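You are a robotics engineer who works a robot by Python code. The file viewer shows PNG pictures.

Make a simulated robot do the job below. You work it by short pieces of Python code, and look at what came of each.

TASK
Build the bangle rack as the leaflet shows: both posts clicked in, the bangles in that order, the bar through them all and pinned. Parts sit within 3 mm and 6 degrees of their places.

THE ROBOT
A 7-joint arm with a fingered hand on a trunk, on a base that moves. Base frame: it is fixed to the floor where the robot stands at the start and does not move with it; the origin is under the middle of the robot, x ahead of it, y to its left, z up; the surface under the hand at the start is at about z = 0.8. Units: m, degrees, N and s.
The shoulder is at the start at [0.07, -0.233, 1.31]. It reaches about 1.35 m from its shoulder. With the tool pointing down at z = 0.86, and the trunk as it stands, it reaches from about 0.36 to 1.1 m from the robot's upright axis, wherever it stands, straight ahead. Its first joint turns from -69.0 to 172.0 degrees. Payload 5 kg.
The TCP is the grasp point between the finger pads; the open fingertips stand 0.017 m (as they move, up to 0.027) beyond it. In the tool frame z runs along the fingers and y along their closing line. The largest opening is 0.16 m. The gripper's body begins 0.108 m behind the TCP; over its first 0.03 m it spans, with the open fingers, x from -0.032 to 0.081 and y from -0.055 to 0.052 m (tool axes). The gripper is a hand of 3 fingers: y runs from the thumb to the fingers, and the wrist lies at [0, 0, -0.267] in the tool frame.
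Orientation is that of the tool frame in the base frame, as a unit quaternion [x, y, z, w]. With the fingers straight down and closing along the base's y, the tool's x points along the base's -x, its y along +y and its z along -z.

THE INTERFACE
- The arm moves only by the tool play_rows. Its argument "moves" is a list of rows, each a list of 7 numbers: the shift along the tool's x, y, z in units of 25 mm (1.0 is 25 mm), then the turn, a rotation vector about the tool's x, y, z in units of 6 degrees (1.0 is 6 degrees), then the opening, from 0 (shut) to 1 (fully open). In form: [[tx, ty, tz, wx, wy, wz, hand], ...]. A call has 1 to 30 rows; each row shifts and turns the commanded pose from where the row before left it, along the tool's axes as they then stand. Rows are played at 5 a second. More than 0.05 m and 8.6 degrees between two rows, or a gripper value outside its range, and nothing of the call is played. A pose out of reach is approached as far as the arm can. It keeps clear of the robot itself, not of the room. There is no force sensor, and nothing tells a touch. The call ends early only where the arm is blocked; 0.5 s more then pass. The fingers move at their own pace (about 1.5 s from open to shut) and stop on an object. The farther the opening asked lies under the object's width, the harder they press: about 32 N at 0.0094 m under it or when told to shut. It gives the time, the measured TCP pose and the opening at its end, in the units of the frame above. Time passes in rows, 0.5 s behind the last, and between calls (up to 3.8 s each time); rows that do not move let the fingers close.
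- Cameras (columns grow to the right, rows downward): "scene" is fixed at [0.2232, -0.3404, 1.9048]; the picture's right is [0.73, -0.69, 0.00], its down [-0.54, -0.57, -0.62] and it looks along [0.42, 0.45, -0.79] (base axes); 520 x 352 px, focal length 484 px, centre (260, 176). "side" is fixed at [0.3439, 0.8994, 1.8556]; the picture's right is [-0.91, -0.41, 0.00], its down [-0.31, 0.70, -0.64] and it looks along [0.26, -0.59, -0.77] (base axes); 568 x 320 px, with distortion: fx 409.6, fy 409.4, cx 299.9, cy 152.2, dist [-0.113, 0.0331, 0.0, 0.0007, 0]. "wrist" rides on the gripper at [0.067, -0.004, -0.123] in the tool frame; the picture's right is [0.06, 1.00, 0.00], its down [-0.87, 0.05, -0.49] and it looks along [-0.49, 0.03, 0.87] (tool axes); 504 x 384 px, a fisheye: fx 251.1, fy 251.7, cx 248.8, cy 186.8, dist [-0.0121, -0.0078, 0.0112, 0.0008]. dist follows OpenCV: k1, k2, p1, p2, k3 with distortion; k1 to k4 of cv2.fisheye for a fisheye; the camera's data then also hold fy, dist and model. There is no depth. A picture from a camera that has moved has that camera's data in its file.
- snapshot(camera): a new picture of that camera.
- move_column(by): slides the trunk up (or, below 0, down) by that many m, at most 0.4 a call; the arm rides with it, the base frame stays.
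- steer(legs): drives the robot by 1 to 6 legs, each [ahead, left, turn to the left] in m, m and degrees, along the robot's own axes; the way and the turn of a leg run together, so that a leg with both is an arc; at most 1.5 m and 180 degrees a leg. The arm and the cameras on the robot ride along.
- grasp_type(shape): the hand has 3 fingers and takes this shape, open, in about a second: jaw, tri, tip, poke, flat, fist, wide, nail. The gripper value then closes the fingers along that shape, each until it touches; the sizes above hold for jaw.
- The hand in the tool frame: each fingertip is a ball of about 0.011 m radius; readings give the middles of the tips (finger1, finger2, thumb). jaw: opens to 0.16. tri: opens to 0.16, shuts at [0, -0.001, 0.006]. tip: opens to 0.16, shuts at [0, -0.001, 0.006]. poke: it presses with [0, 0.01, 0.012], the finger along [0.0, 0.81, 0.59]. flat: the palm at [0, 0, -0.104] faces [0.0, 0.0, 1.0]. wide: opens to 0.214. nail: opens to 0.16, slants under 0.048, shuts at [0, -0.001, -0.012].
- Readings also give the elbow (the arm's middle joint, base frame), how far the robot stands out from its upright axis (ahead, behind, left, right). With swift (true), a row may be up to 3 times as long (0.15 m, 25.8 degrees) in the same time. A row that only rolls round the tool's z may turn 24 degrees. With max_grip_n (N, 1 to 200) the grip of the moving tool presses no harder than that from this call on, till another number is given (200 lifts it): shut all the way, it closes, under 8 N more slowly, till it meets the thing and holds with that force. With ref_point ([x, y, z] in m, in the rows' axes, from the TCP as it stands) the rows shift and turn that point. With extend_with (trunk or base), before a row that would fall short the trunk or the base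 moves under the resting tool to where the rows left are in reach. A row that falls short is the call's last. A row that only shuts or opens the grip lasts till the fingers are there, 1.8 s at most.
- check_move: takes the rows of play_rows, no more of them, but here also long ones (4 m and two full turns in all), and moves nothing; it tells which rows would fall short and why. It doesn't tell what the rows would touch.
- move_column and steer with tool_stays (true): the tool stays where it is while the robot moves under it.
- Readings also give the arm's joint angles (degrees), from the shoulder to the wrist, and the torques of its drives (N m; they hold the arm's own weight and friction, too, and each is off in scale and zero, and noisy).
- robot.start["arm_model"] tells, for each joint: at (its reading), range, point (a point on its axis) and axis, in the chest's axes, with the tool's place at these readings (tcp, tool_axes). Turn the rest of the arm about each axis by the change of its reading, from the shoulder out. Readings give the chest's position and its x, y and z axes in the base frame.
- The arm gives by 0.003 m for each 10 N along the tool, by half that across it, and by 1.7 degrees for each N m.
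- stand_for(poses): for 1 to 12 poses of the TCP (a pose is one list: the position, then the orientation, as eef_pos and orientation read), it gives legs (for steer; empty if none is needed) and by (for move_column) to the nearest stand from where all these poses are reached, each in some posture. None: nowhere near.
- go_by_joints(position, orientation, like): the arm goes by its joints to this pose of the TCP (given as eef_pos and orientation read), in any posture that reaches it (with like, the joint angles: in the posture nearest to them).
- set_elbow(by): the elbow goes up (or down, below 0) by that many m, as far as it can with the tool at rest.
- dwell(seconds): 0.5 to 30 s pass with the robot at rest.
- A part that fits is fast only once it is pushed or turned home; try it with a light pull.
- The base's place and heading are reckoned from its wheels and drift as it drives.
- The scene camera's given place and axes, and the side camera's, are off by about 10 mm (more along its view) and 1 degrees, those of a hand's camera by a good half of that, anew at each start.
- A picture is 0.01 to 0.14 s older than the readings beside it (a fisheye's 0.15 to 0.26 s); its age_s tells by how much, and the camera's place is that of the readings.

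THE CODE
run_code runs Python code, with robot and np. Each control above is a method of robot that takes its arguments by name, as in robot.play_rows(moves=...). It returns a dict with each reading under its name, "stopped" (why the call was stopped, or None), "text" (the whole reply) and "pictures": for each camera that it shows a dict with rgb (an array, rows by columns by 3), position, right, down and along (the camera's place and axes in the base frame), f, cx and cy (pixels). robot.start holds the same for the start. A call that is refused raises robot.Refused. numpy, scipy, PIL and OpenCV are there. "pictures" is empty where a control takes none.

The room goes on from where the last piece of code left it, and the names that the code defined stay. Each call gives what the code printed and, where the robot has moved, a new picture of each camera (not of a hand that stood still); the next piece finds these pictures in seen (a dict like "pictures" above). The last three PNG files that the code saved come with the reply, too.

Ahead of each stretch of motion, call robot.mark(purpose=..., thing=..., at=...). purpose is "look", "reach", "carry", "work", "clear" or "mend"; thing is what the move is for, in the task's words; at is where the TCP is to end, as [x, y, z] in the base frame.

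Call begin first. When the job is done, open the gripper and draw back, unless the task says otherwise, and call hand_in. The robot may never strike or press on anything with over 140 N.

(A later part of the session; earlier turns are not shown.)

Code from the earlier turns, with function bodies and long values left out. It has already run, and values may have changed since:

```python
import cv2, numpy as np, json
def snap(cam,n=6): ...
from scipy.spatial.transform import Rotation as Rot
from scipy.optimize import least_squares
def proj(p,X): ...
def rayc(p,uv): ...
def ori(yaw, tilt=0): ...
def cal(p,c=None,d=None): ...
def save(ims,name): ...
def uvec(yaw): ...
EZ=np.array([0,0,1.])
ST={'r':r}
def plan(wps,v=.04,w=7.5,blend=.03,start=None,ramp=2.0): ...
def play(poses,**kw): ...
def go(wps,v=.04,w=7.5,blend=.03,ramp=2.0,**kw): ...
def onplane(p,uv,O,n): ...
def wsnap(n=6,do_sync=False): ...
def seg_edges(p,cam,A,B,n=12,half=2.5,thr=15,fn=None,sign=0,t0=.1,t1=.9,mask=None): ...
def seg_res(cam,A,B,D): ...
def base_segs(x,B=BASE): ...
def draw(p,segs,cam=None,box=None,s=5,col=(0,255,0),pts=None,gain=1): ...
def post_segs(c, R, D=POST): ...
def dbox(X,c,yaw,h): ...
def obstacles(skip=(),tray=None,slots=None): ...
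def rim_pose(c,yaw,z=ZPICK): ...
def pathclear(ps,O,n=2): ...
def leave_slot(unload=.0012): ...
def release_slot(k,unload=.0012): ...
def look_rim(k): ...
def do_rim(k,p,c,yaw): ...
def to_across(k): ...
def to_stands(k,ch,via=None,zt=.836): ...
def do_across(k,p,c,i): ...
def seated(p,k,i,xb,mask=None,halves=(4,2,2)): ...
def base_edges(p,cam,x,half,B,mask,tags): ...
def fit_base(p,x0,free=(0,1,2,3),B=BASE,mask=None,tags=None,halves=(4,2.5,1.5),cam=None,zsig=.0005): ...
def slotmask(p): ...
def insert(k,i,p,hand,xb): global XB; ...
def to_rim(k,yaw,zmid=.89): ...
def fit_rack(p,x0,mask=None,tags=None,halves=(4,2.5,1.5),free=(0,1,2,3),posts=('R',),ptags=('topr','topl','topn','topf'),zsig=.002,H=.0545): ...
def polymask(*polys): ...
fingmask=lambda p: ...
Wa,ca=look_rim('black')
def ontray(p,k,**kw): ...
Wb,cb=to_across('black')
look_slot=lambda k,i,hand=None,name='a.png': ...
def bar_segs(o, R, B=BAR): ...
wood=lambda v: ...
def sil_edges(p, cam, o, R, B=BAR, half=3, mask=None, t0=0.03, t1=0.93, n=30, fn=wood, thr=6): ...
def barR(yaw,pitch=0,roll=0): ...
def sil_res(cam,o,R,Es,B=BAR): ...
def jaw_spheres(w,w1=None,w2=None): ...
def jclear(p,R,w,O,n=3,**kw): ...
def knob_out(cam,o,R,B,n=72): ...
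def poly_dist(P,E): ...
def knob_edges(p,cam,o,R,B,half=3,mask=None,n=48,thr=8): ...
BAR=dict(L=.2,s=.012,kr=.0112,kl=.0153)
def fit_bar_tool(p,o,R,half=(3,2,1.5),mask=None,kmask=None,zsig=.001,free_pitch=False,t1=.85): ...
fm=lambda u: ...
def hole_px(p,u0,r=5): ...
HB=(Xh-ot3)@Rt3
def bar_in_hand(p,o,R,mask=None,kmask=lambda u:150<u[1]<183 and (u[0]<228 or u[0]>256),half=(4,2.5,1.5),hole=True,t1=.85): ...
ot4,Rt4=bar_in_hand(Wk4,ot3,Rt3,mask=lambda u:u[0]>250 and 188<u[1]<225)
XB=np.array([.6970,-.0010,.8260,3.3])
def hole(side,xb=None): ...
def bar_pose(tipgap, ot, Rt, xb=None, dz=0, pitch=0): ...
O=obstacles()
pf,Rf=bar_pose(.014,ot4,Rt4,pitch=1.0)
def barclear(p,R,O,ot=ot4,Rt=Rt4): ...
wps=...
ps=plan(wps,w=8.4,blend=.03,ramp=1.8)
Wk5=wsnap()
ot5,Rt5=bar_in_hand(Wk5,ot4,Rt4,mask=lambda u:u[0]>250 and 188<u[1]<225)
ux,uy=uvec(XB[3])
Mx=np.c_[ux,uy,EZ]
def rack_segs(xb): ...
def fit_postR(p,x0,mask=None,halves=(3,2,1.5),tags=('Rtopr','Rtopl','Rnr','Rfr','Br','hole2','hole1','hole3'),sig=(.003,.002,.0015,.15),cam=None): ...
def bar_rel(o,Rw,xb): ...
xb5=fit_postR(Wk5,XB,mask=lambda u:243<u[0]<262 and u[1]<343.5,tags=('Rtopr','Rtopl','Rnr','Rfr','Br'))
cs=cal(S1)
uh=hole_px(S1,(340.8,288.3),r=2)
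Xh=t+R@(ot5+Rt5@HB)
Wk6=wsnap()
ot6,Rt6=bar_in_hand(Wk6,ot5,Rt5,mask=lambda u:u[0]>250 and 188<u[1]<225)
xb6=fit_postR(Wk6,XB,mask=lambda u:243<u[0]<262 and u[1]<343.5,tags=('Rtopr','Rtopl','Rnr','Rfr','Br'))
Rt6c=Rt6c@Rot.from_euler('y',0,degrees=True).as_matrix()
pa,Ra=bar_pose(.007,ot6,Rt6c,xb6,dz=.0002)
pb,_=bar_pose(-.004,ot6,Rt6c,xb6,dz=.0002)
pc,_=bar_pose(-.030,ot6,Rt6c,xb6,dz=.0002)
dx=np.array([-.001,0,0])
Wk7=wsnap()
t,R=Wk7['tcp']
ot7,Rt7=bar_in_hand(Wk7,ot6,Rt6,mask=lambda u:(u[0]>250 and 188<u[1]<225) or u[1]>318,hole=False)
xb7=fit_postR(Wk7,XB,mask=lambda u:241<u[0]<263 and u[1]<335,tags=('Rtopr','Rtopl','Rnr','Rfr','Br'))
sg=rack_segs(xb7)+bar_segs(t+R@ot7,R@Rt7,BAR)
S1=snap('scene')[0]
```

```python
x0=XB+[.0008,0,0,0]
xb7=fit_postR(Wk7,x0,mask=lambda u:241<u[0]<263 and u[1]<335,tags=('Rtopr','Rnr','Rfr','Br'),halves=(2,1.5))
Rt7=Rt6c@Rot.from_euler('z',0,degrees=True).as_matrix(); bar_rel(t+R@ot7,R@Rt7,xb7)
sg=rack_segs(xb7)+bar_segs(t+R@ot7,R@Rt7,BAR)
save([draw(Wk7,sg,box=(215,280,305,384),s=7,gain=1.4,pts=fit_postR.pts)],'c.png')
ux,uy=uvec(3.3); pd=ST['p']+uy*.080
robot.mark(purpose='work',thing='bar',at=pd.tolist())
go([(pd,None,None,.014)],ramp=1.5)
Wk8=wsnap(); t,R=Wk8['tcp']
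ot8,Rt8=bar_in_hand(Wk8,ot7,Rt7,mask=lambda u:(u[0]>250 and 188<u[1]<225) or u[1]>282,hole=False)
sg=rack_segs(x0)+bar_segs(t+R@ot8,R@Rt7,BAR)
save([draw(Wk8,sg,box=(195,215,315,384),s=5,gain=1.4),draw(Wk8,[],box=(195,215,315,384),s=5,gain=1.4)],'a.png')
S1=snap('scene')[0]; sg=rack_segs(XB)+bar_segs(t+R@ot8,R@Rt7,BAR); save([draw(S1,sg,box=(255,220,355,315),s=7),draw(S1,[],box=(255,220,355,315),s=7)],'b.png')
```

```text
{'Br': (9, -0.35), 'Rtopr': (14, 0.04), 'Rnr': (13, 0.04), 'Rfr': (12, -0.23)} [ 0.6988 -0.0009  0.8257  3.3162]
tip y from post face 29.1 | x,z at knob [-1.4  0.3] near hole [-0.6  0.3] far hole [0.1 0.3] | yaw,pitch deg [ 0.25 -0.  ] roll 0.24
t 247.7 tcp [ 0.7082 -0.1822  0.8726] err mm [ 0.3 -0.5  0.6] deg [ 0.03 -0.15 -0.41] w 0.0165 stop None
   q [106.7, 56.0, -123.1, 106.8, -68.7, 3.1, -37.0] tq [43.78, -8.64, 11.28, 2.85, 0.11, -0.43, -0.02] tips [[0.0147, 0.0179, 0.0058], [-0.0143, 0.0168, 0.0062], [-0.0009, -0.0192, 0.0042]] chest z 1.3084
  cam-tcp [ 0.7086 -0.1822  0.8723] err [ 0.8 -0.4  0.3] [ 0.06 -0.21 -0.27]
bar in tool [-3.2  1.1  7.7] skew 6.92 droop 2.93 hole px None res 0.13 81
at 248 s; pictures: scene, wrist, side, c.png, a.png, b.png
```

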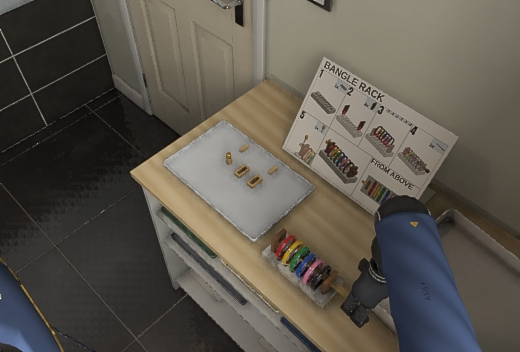

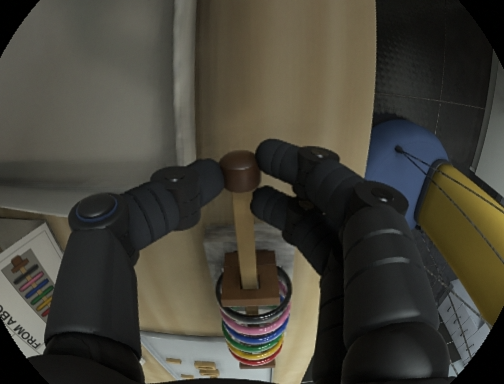

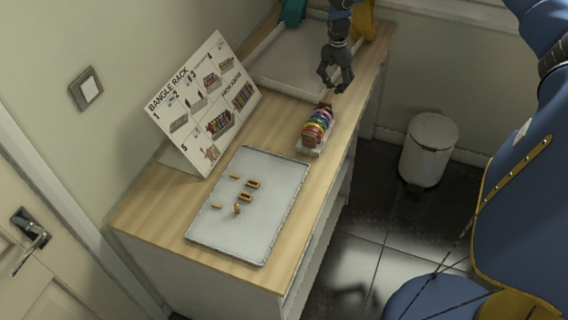

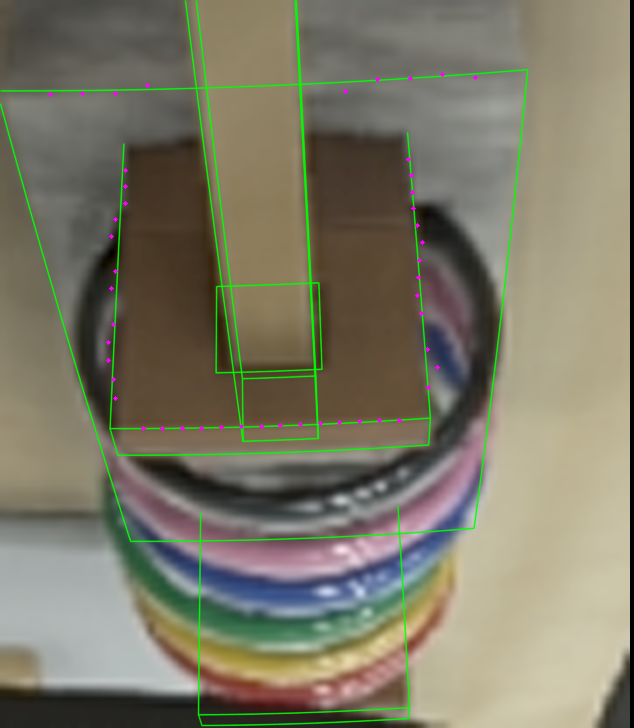

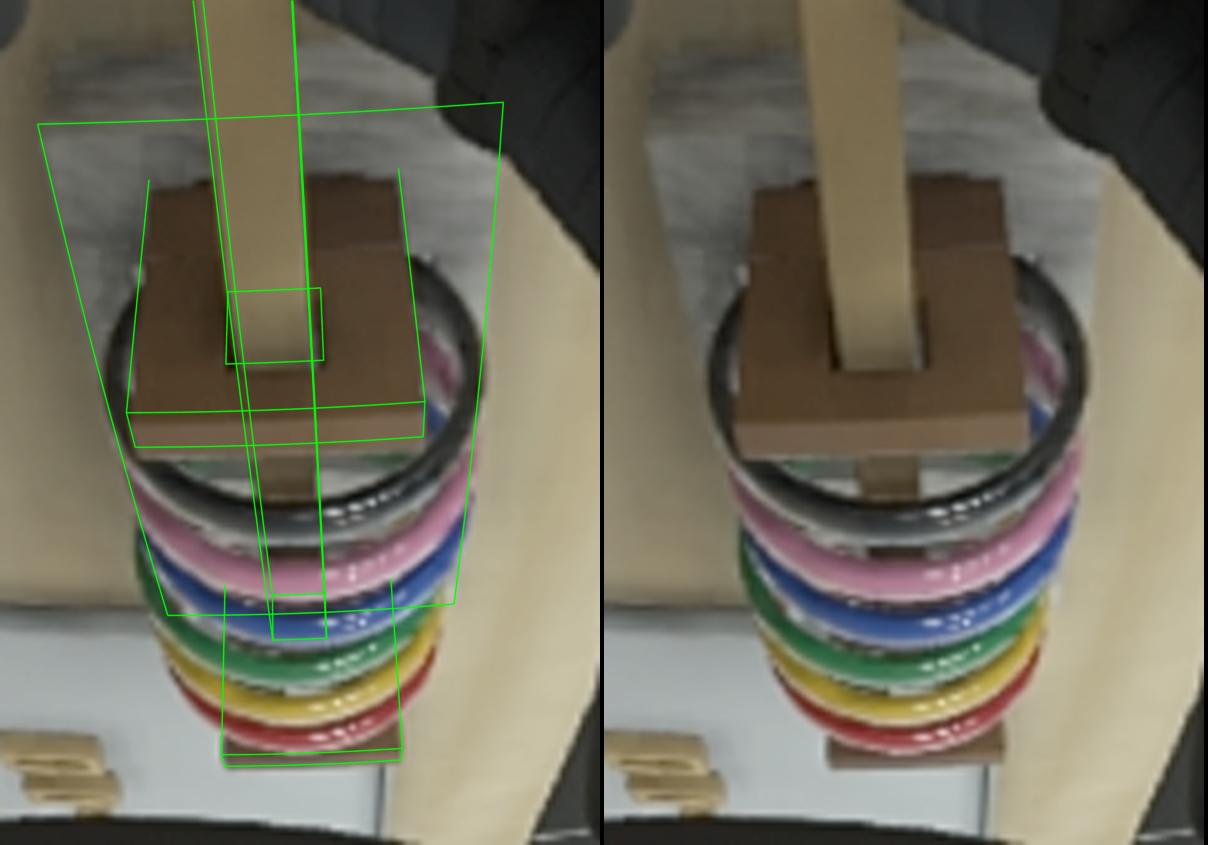

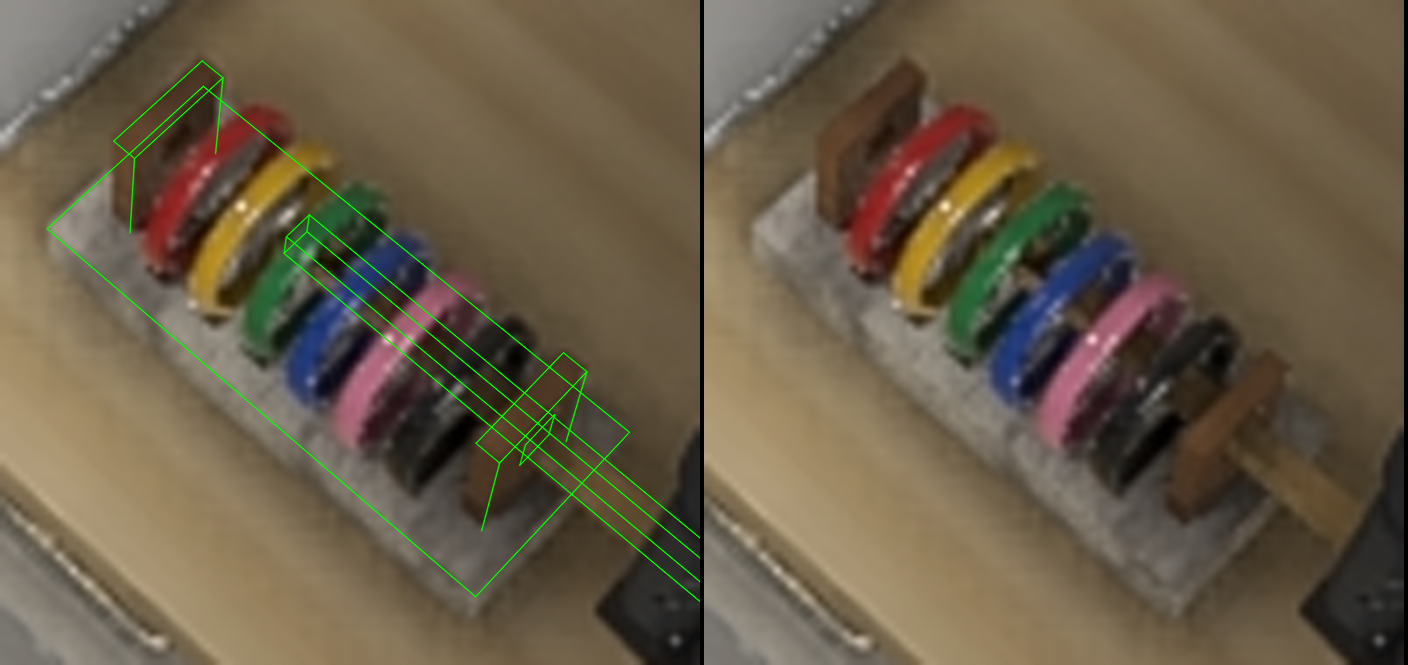

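```python
xb8=fit_postR(Wk8,x0+[0,0,.001,0],mask=lambda u:239<u[0]<260 and u[1]<291 or (u[0]>277 and u[1]<252),tags=('Rtopr','Rtopl','Rnr','Rfr','Br','Ltopl'),halves=(2.5,1.5,1.2),sig=(.003,.002,.0015,.3))
sk=np.radians(6.92-7.02); Rt8=Rot.from_rotvec([0,0,-sk]).as_matrix()@Rt6c
print('skew',np.degrees(np.arctan2(Rt8[1,1],-Rt8[0,1])))
bar_rel(t+R@ot8,R@Rt8,xb8)
sg=rack_segs(xb8)+bar_segs(t+R@ot8,R@Rt8,BAR); ux,uy=uvec(xb8[3]); h=.0068
C=[hole(1,xb8)-uy*.005+ux*a*h+EZ*b*h for a,b in((-1,-1),(1,-1),(1,1),(-1,1))]; sg+=[('h',C[i],C[(i+1)%4]) for i in range(4)]
save([draw(Wk8,sg,box=(205,235,305,375),s=6,gain=1.4,pts=fit_postR.pts),draw(Wk8,[],box=(205,235,305,375),s=6,gain=1.4)],'a.png')
cs=cal(S1); Xh=t+R@(ot8+Rt8@np.array([0,.184,.006])); print('model',proj(cs,Xh),'dz 1mm',proj(cs,Xh+EZ*.001)-proj(cs,Xh),'dy',proj(cs,Xh+uy*.001)-proj(cs,Xh),'dx',proj(cs,Xh+ux*.001)-proj(cs,Xh))
im=np.mean([snap('scene')[0]['rgb'].astype(float) for i in range(2)],0).astype(np.uint8); Sx=dict(S1); Sx['rgb']=im
save([draw(Sx,bar_segs(t+R@ot8,R@Rt8,BAR),box=(288,244,338,290),s=14,gain=1.6,pts=proj(cs,Xh)),draw(Sx,[],box=(288,244,338,290),s=14,gain=1.6)],'b.png')
```

```text
{'Br': (7, -0.04), 'Rtopr': (14, 0.13), 'Rnr': (13, 0.08), 'Rfr': (10, -0.05), 'Rtopl': (14, -0.56), 'Ltopl': (13, 0.12)} [0.6976 0.0017 0.8264 3.3837]
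skew 6.923469280907572
tip y from post face 106.2 | x,z at knob [-0.5  0.9] near hole [0.3 1. ] far hole [1.6 1.1] | yaw,pitch deg [0.46 0.05] roll 0.21
model [[302.0896 255.7759]] dz 1mm [[ 0.0319 -0.2014]] dy [[-0.3128 -0.2565]] dx [[ 0.2708 -0.2633]]
at 248 s; pictures: a.png, b.png
```

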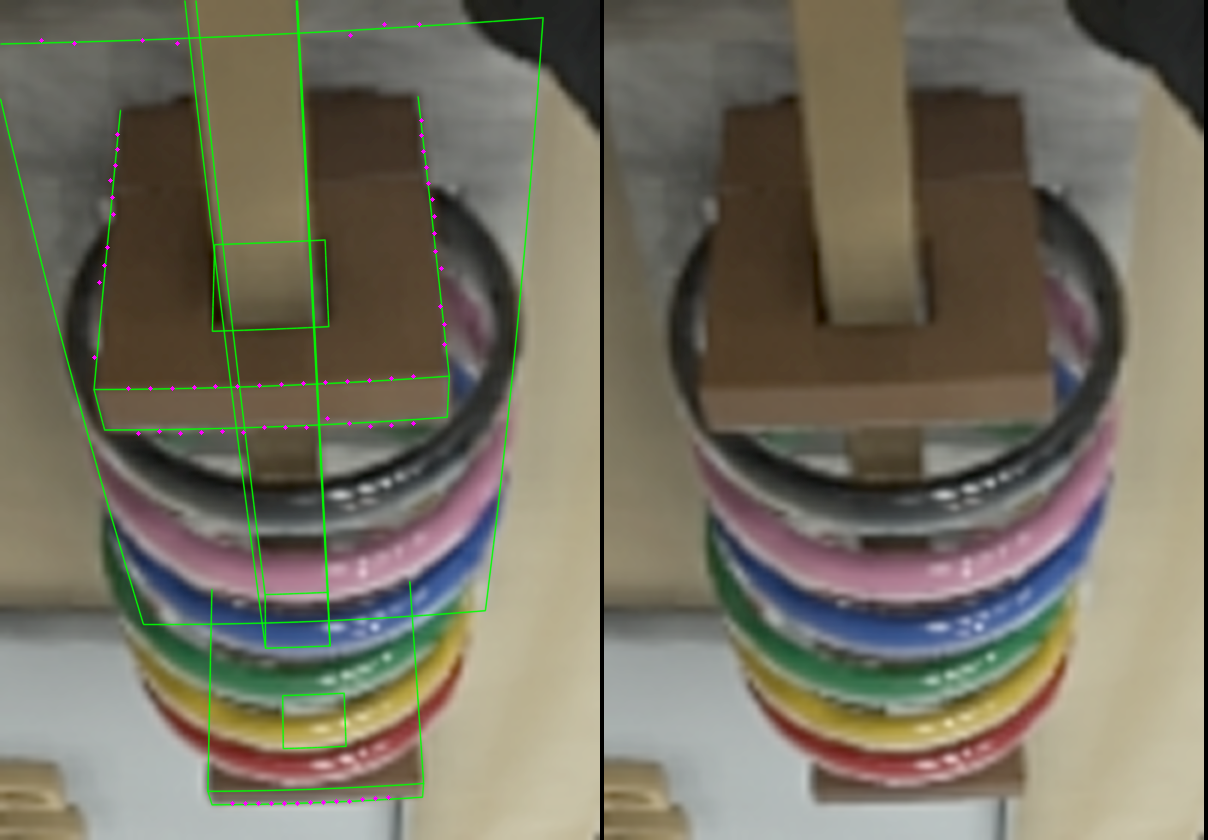

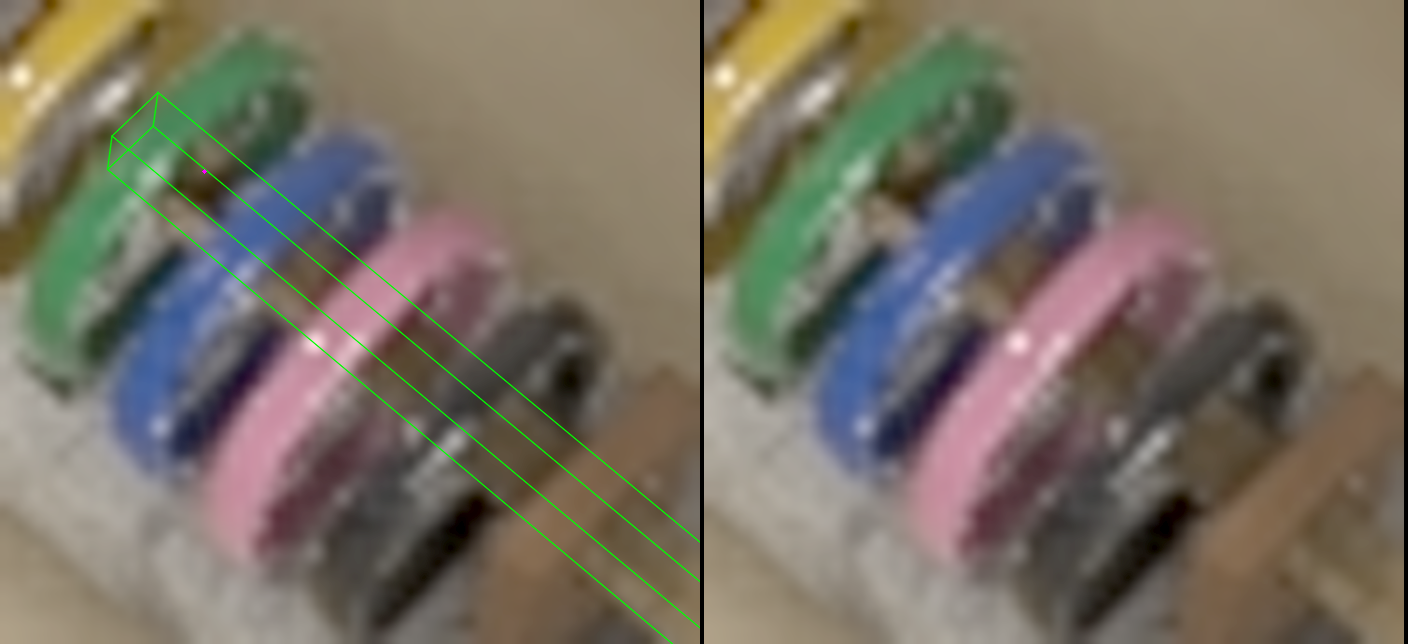

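```python
ST['p'],ST['R']=t.copy(),R.copy(); ux,uy=uvec(3.33)
Rc=Rot.from_euler('z',.42,degrees=True).as_matrix(); R9=Rc@R
d0=ux*.0005-EZ*.0014
p9=t+d0+uy*.0655
robot.mark(purpose='work',thing='bar',at=p9.tolist())
go([(t+d0+uy*.02,R9,None,.012),(t+d0+uy*.050,None,None,.012),(p9,None,None,.007)],blend=.003,ramp=1.5)
Wk9=wsnap(); t,R=Wk9['tcp']
ot9,Rt9=bar_in_hand(Wk9,ot8,Rt8,mask=lambda u:(u[0]>250 and 188<u[1]<225) or u[1]>225,hole=False)
sg=rack_segs(XB)+bar_segs(t+R@ot9,R@Rt8,BAR)
save([draw(Wk9,sg,box=(195,160,315,365),s=4,gain=1.4),draw(Wk9,[],box=(195,160,315,365),s=4,gain=1.4)],'a.png')
S1=snap('scene')[0]; S2=snap('side')[0]; save([draw(S1,sg,box=(258,222,318,282),s=11,gain=1.4),draw(S1,[],box=(258,222,318,282),s=11,gain=1.4)],'b.png')
save([draw(S2,sg,box=(290,115,335,160),s=13,gain=1.4),draw(S2,[],box=(290,115,335,160),s=13,gain=1.4)],'c.png')
```

```text
t 249.6 tcp [ 0.7049 -0.1173  0.8698] err mm [-0.4 -0.5 -1.1] deg [0.05 0.13 0.01] w 0.0166 stop None
   q [105.6, 51.4, -121.8, 109.5, -68.1, 2.4, -30.4] tq [46.08, -5.95, 10.86, 3.23, -0.19, -0.6, 0.0] tips [[0.0147, 0.0179, 0.0058], [-0.0143, 0.0168, 0.0062], [-0.0009, -0.0192, 0.0042]] chest z 1.3082
  cam-tcp [ 0.7051 -0.1159  0.8701] err [-0.2  0.8 -0.8] [0.02 0.1  0.1 ]
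bar in tool [-3.3  1.2  7.7] skew 6.5 droop 2.27 hole px None res 0.13 30
at 250 s; pictures: scene, wrist, side, a.png, b.png, c.png
```

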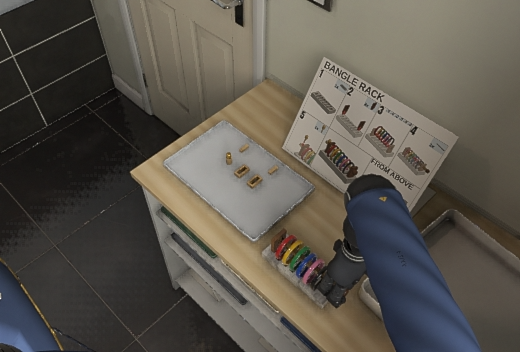

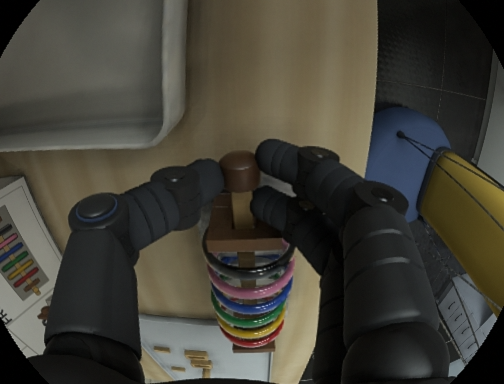

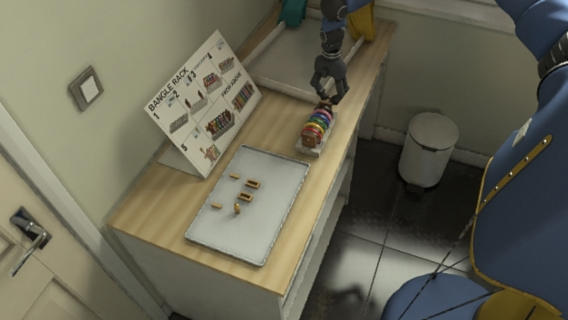

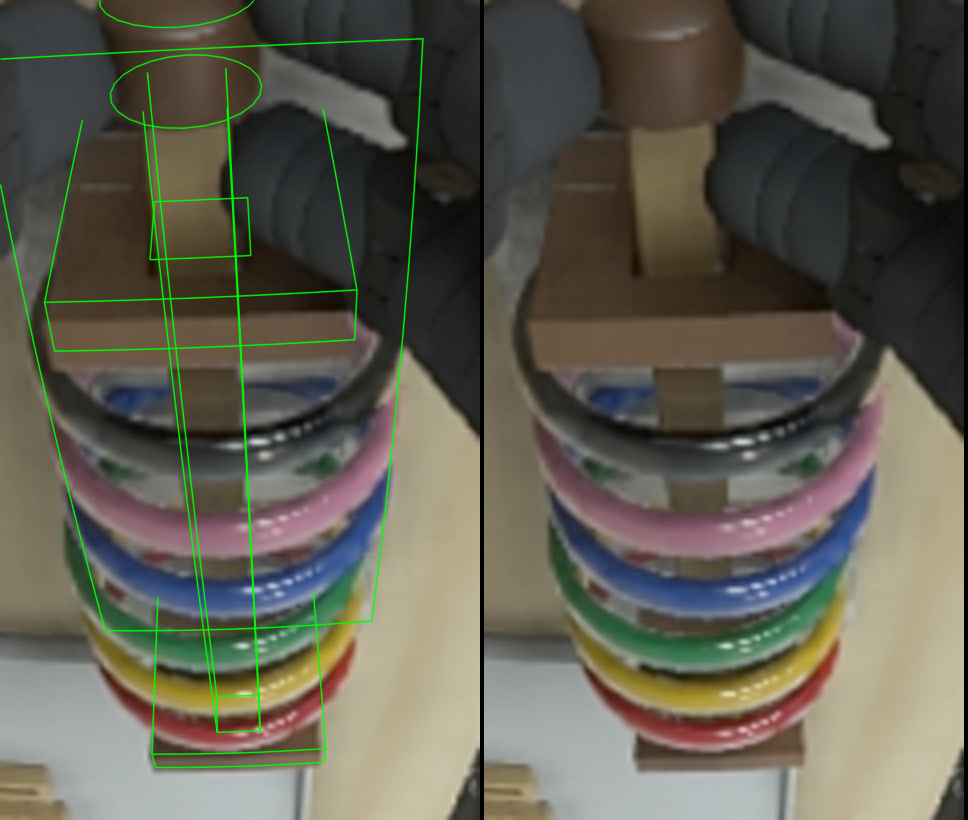

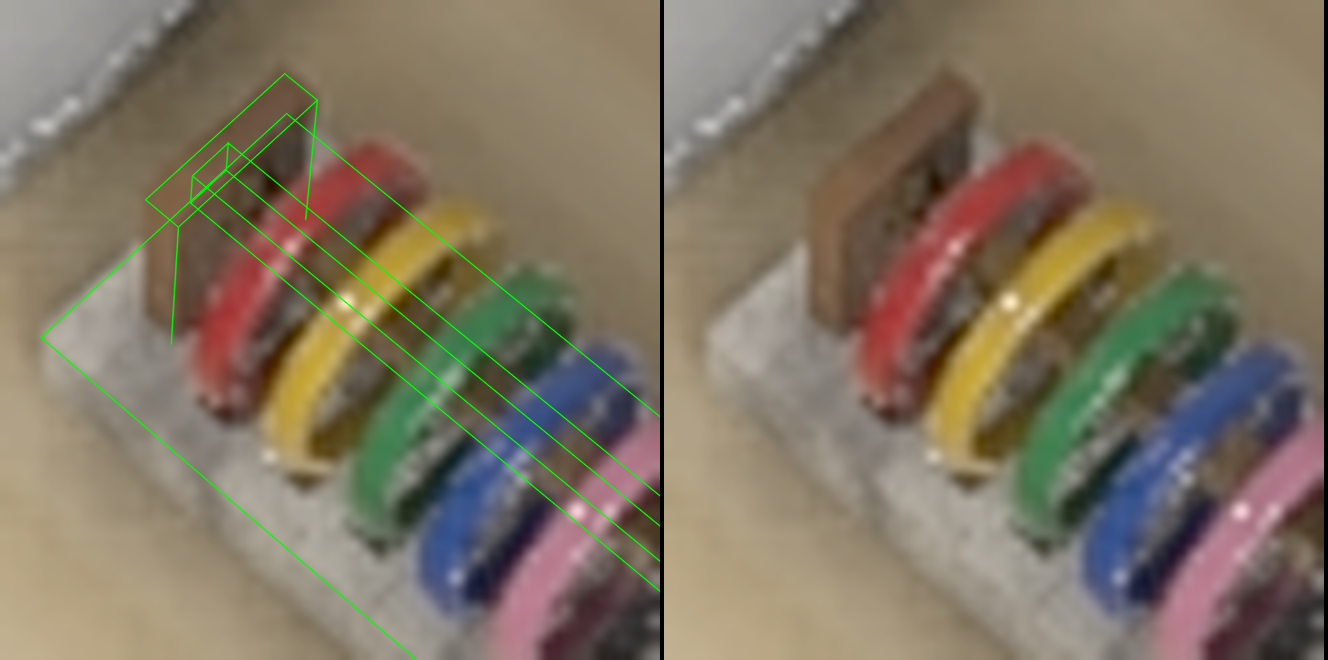

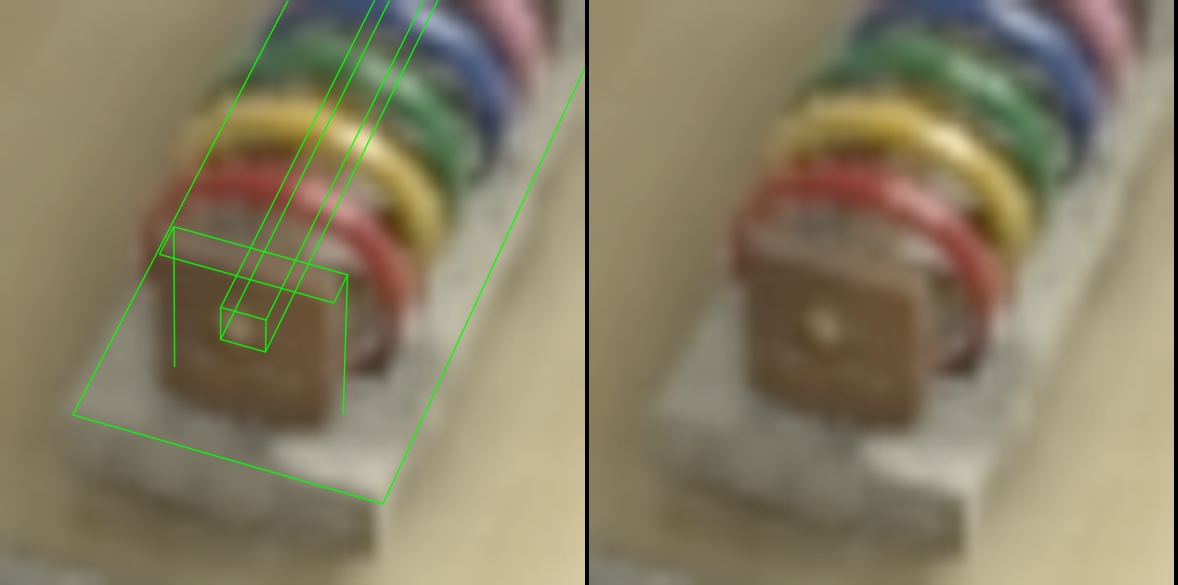

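```python
xb9=fit_postR(Wk9,XB+[0,.003,0,0],mask=lambda u:(u[0]>250 and u[1]<226) or (u[0]>272 and u[1]<246) or (u[0]<214 and u[1]<205),tags=('Rtopr','Rtopl','Rtopf','Rfr','Ltopl'),halves=(2.5,1.5,1.2),sig=(.003,.002,.0015,.3))
bar_rel(t+R@ot9,R@Rt8,xb9)
def shift_px(a,b,box):
    x0,y0,x1,y1=box; A=cv2.cvtColor(np.ascontiguousarray(a[y0:y1,x0:x1]),cv2.COLOR_RGB2GRAY).astype(np.float32); B=cv2.cvtColor(np.ascontiguousarray(b[y0:y1,x0:x1]),cv2.COLOR_RGB2GRAY).astype(np.float32)
    W=np.eye(2,3,dtype=np.float32); cc,W=cv2.findTransformECC(A,B,W,cv2.MOTION_TRANSLATION,(3,100,1e-6),None,1); return W[:,2].round(2),round(cc,3)
print('scene shift of rack',shift_px(Sx['rgb'],S1['rgb'],(258,226,285,268)))
old=[k for k in('SD30','SD29') if k in globals()][0]
save([draw(globals()[old],[],cam=cal(S2),box=(298,128,326,158),s=18,gain=1.3),draw(S2,[],box=(298,128,326,158),s=18,gain=1.3)],'c.png')
sg=rack_segs(xb9)+bar_segs(t+R@ot9,R@Rt8,BAR); save([draw(Wk9,sg,box=(195,160,315,365),s=4,gain=1.4,pts=fit_postR.pts)],'a.png')
```

```text
{'Rtopr': (13, 0.07), 'Rfr': (7, -0.06), 'Rtopl': (14, 0.04), 'Rtopf': (14, -0.02), 'Ltopl': (14, 0.04)} [0.6977 0.0032 0.8258 3.3336]
tip y from post face 171.1 | x,z at knob [-0.3 -0.6] near hole [-0.3 -0.6] far hole [-0.7 -0.4] | yaw,pitch deg [-0.12  0.08] roll 0.11
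scene shift of rack (array([ 0.05, -0.06], dtype=float32), 0.985)
at 250 s; pictures: c.png, a.png
```

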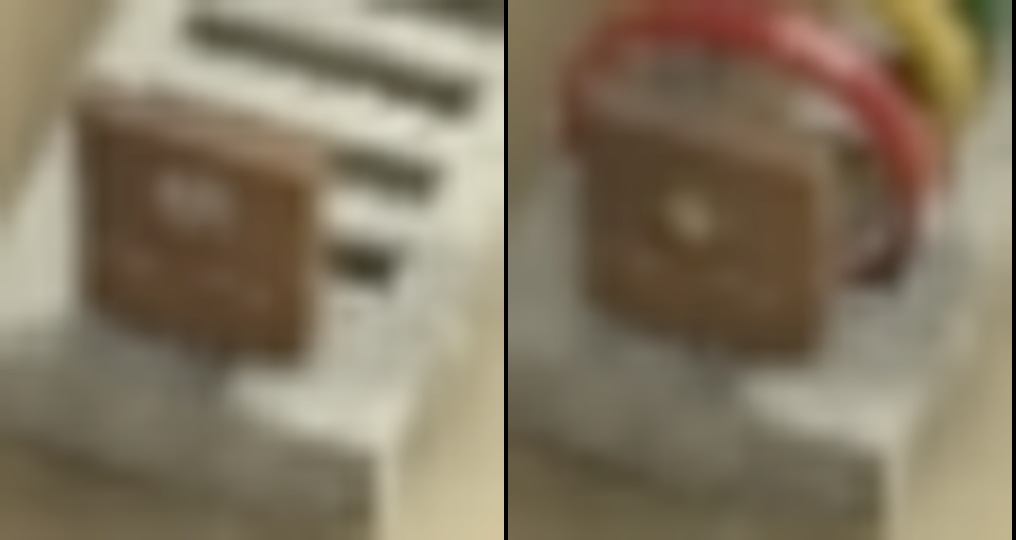

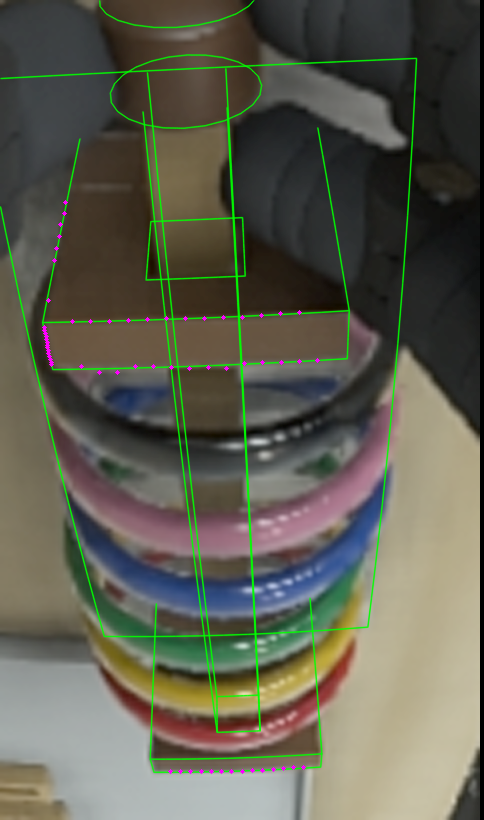

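```python
ST['p'],ST['R']=t.copy(),R.copy(); ux,uy=uvec(3.33); Mx=np.c_[ux,uy,EZ]
okn=t+R@ot9; gap=-((okn-hole(-1,xb9))@uy+.005); print('knob to post',gap)
p1=t+uy*.003; okn1=okn+uy*.003; gap-=.003
f2=np.array([-.015,.018,.006])  # at 14 mm opening
def f2at(s): return okn1+uy*s+EZ*.001-R@f2
pback=p1-uy*.043-ux*.0015
pp0=f2at(-.0251-.0035); pp1=f2at(-.0251+gap+.001)
print((pback-t)@Mx*1000,(pp0-t)@Mx*1000,(pp1-t)@Mx*1000,jclear(pback,R,.034,O,2),jclear(pp0,R,.014,O,2),jclear(pp1,R,.014,O,2))
g0=ST['g']; go_=.034/.16; gc=.014/.16
ps=[(t+uy*.0015,R,g0),(p1,R,g0),(p1,R,g0),(p1,R,go_),(p1-ux*.001,R,go_)]
ps+=plan([(pback,None,None,.016)],start=ps[-1],ramp=1.3)
ps+=plan([(pp0-uy*.002,None,gc,.008)],start=ps[-1],ramp=1.2)
ps+=plan([(pp0+uy*.006,None,None,.005),(pp1-uy*.005,None,None,.008),(pp1,None,None,.003)],start=ps[-1],ramp=1.2,blend=.001)
print(len(ps)); robot.mark(purpose='work',thing='bar',at=pp1.tolist()); play(ps)
Wk10=wsnap(); t,R=Wk10['tcp']
S1=snap('scene')[0]; S2=snap('side')[0]; print('scene shift of rack',shift_px(Sx['rgb'],S1['rgb'],(270,240,295,275)))
save([draw(Wk10,[],box=(185,150,315,375),s=4,gain=1.4),draw(S1,[],box=(258,216,318,282),s=11,gain=1.4)],'a.png')
save([draw(S2,[],box=(290,115,335,160),s=13,gain=1.4)],'c.png')
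```

```text
knob to post 0.028916309212910763
[ -1.5 -40.    0. ] [ 15.3351 -39.192   -0.7543] [15.3351 -8.7757 -0.7543] [(10.6, 'white', 'thtip'), (40.0, 'postR', 'f2')] [(5.6, 'white', 'thtip'), (37.8, 'postR', 'f2')] [(8.1, 'postR', 'f2'), (11.4, 'white', 'thtip')]
20
t 254.7 tcp [ 0.7195 -0.1279  0.8682] err mm [-1.4 -4.1 -1.2] deg [-0.21  0.12  0.07] w 0.0138 stop None
   q [105.8, 51.0, -122.2, 107.0, -68.1, 3.5, -32.5] tq [46.22, -10.65, 13.08, 5.53, 2.29, 0.92, 0.1] tips [[0.015, 0.0168, 0.0052], [-0.0153, 0.0161, 0.0069], [0.0006, -0.0192, 0.0049]] chest z 1.3045
  cam-tcp [ 0.721  -0.1276  0.8682] err [ 0.1 -3.8 -1.2] [-0.23  0.21  0.14]
scene shift of rack (array([-0.25, -0.49], dtype=float32), 0.904)
at 255 s; pictures: scene, wrist, side, a.png, c.png
```

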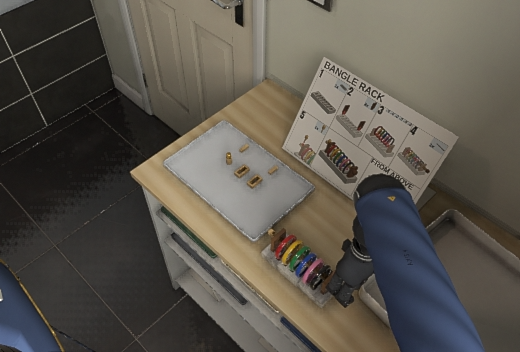

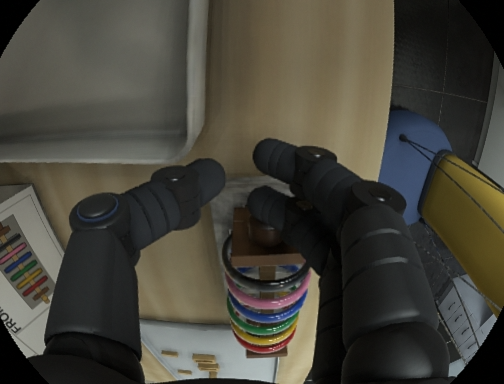

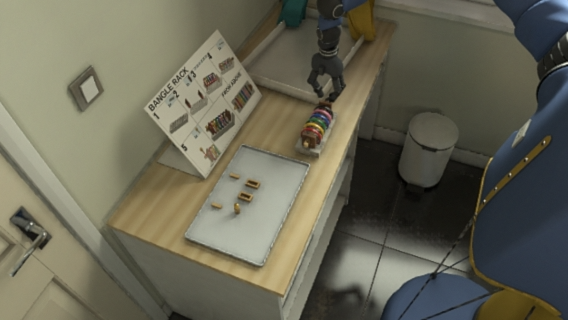

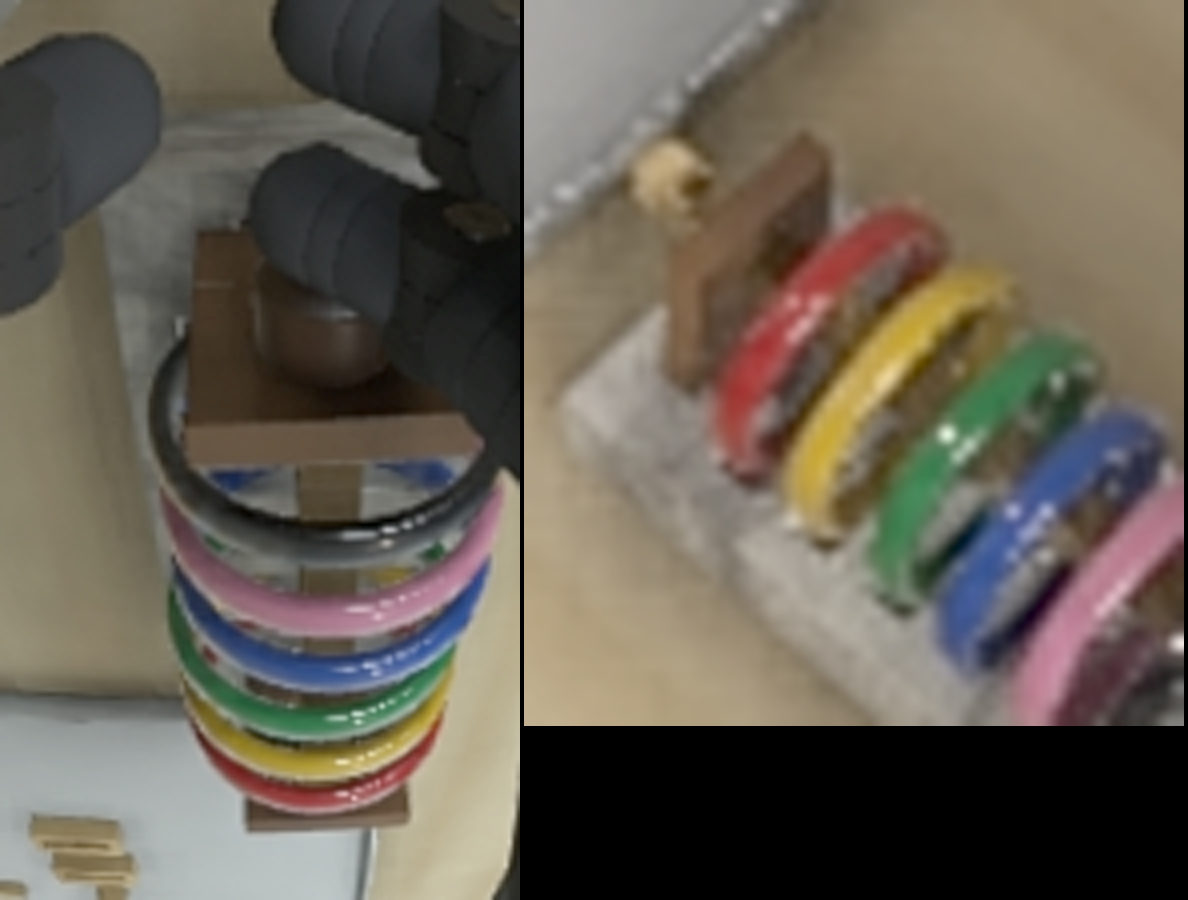

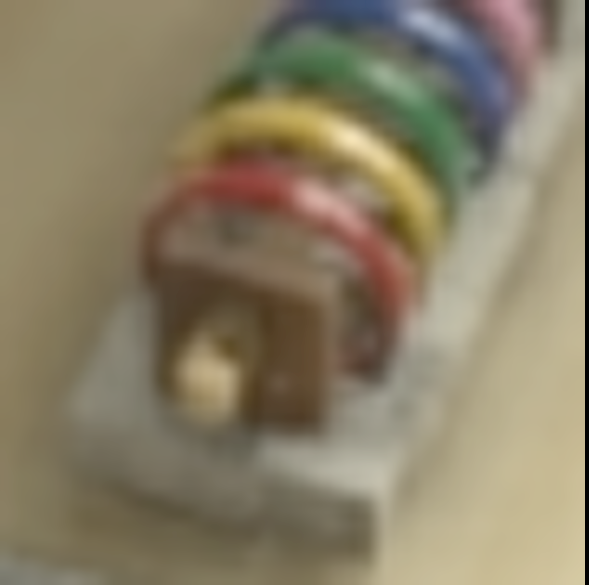

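```python
PIN0=np.array([.790,.3894,.841]); HP=np.array([.0078,-.0008,.0055]); Rp=ori(65)
O=obstacles(); O.pop('bar'); O['white']=lambda X:dbox(X,np.array([.919,-.39,.825]),-3.0,np.array([.181,.243,.025]))
ppk=PIN0-Rp@HP; p0=ST['p'].copy(); print(jclear(ppk,Rp,.014,O,4))
ps=plan([(p0-uy*.012,None,None,.008),(p0-uy*.014+EZ*.06,None,None,.025),([.775,.33,.925],Rp,.026/.16,.048),(ppk+EZ*.045,None,None,.03),(ppk+EZ*.024,None,None,.015)],blend=.025,ramp=1.6)
print(len(ps),[jclear(p_,R_,g*.16,O,1)[0] for p_,R_,g in ps])
robot.mark(purpose='clear',thing='bar',at=ps[4][0].tolist())
robot.mark(purpose='reach',thing='pin',at=ppk.tolist()); play(ps)
Wp=wsnap(); S1=snap('scene')[0]; S2=snap('side')[0]
def cyl_segs(c,ax,r,z0,z1,n=24):
    e1=np.cross(ax,[0,1.,0]); e1/=np.linalg.norm(e1); e2=np.cross(ax,e1); t=np.linspace(0,2*np.pi,n+1); out=[]
    for z in(z0,z1):
        X=[c+ax*z+r*(np.cos(a)*e1+np.sin(a)*e2) for a in t]; out+=[('c',X[i],X[i+1]) for i in range(n)]
    return out
save([draw(Wp,cyl_segs(PIN0,EZ,.0063,-.009,.007),box=(195,95,295,205),s=7,gain=1.3),draw(Wp,[],box=(195,95,295,205),s=7,gain=1.3)],'a.png')
```

```text
[(0.8, 'pin', 'thtip'), (24.8, 'floor', 'thtip'), (36.7, 'stand0.34', 'thtip'), (50.0, 'rim', 'th')]
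19 [(10.1, 'white', 'thtip'), (8.1, 'white', 'thtip'), (23.8, 'postR', 'f2tip'), (35.2, 'postR', 'f2tip'), (33.0, 'postR', 'f2tip'), (30.9, 'slot5', 'f1tip'), (31.7, 'slot3', 'f1tip'), (33.2, 'slot1', 'f1tip'), (32.0, 'postL', 'f1tip'), (46.9, 'postL', 'f1tip'), (85.1, 'postL', 'f1tip'), (94.5, 'rim', 'thtip'), (94.1, 'rim', 'thtip'), (76.4, 'pin', 'f2tip'), (54.8, 'pin', 'f2tip'), (40.1, 'pin', 'f2tip'), (27.3, 'pin', 'thtip'), (15.6, 'pin', 'thtip'), (12.3, 'pin', 'thtip')]
t 259.0 tcp [0.7937 0.3962 0.8715] err mm [ 1.1 -0.6  1. ] deg [-0.16  0.04  0.25] w 0.0243 stop None
   q [98.7, 1.5, -113.3, 80.4, -68.7, 12.1, 14.4] tq [58.94, 3.48, 10.0, 0.79, -0.06, -0.61, -0.08] tips [[0.0146, 0.0234, 0.0072], [-0.0149, 0.0227, 0.0055], [-0.0005, -0.0238, 0.0052]] chest z 1.306
  cam-tcp [0.7938 0.3966 0.8701] err [ 1.2 -0.2 -0.4] [-0.13  0.13  0.32]
at 259 s; pictures: scene, wrist, side, a.png
```

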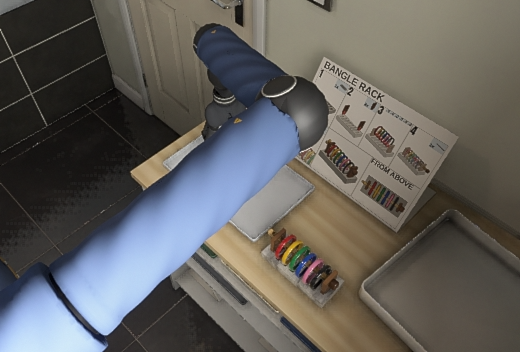

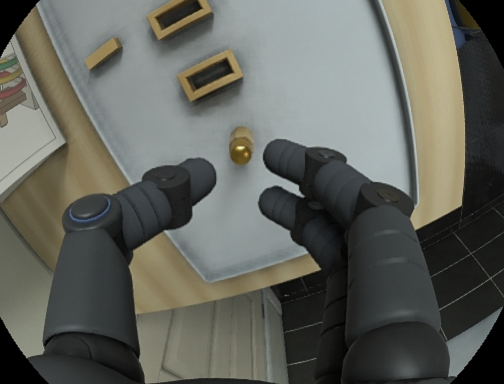

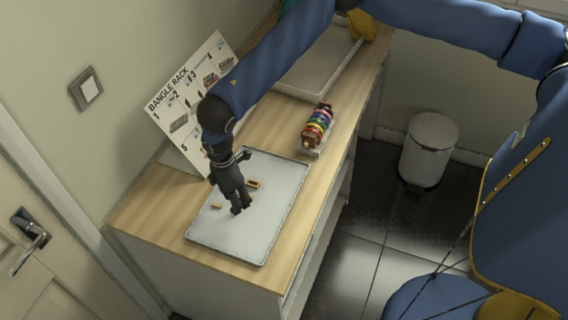

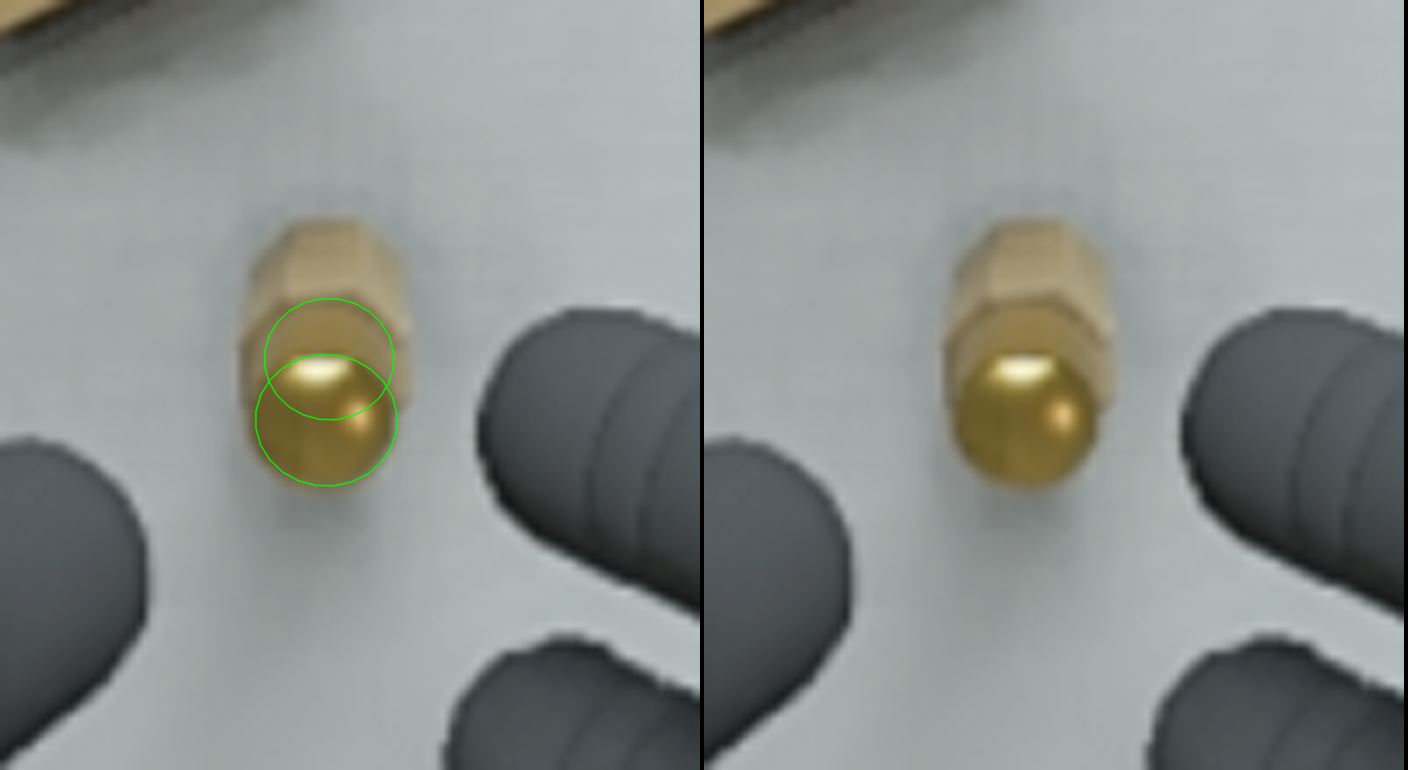

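```python
brass=lambda v:(v[...,0]-v[...,2]*1.35)
def cyl_out(cam,c,ax,r,z0,z1,n=48):
    e1=np.cross(ax,[0,1.,0]); e1/=np.linalg.norm(e1); e2=np.cross(ax,e1); t=np.linspace(0,2*np.pi,n,endpoint=False)
    U=proj(cam,np.vstack([c+ax*z+r*(np.outer(np.cos(t),e1)+np.outer(np.sin(t),e2)) for z in(z0,z1)])); return U[cv2.convexHull(U.astype(np.float32),returnPoints=False)[:,0]]
top=np.array([.7902,.3894,.848])
sg=cyl_segs(top,EZ,.0068,-.016,0)+cyl_segs(top,EZ,.0085,-.043,-.016)
save([draw(Wb,sg,box=(268,150,312,215),s=9,gain=1.3),draw(Wb,[],box=(268,150,312,215),s=9,gain=1.3),draw(Wa,sg,box=(243,278,287,343),s=9,gain=1.3)],'a.png')
save([draw(Wp,sg,box=(215,118,267,172),s=12,gain=1.3)],'b.png')
save([draw(S1,rack_segs(XB),box=(255,216,350,315),s=7,gain=1.3),draw(S1,[],box=(255,216,350,315),s=7,gain=1.3)],'c.png')
```

```text
at 259 s; pictures: a.png, b.png, c.png
```

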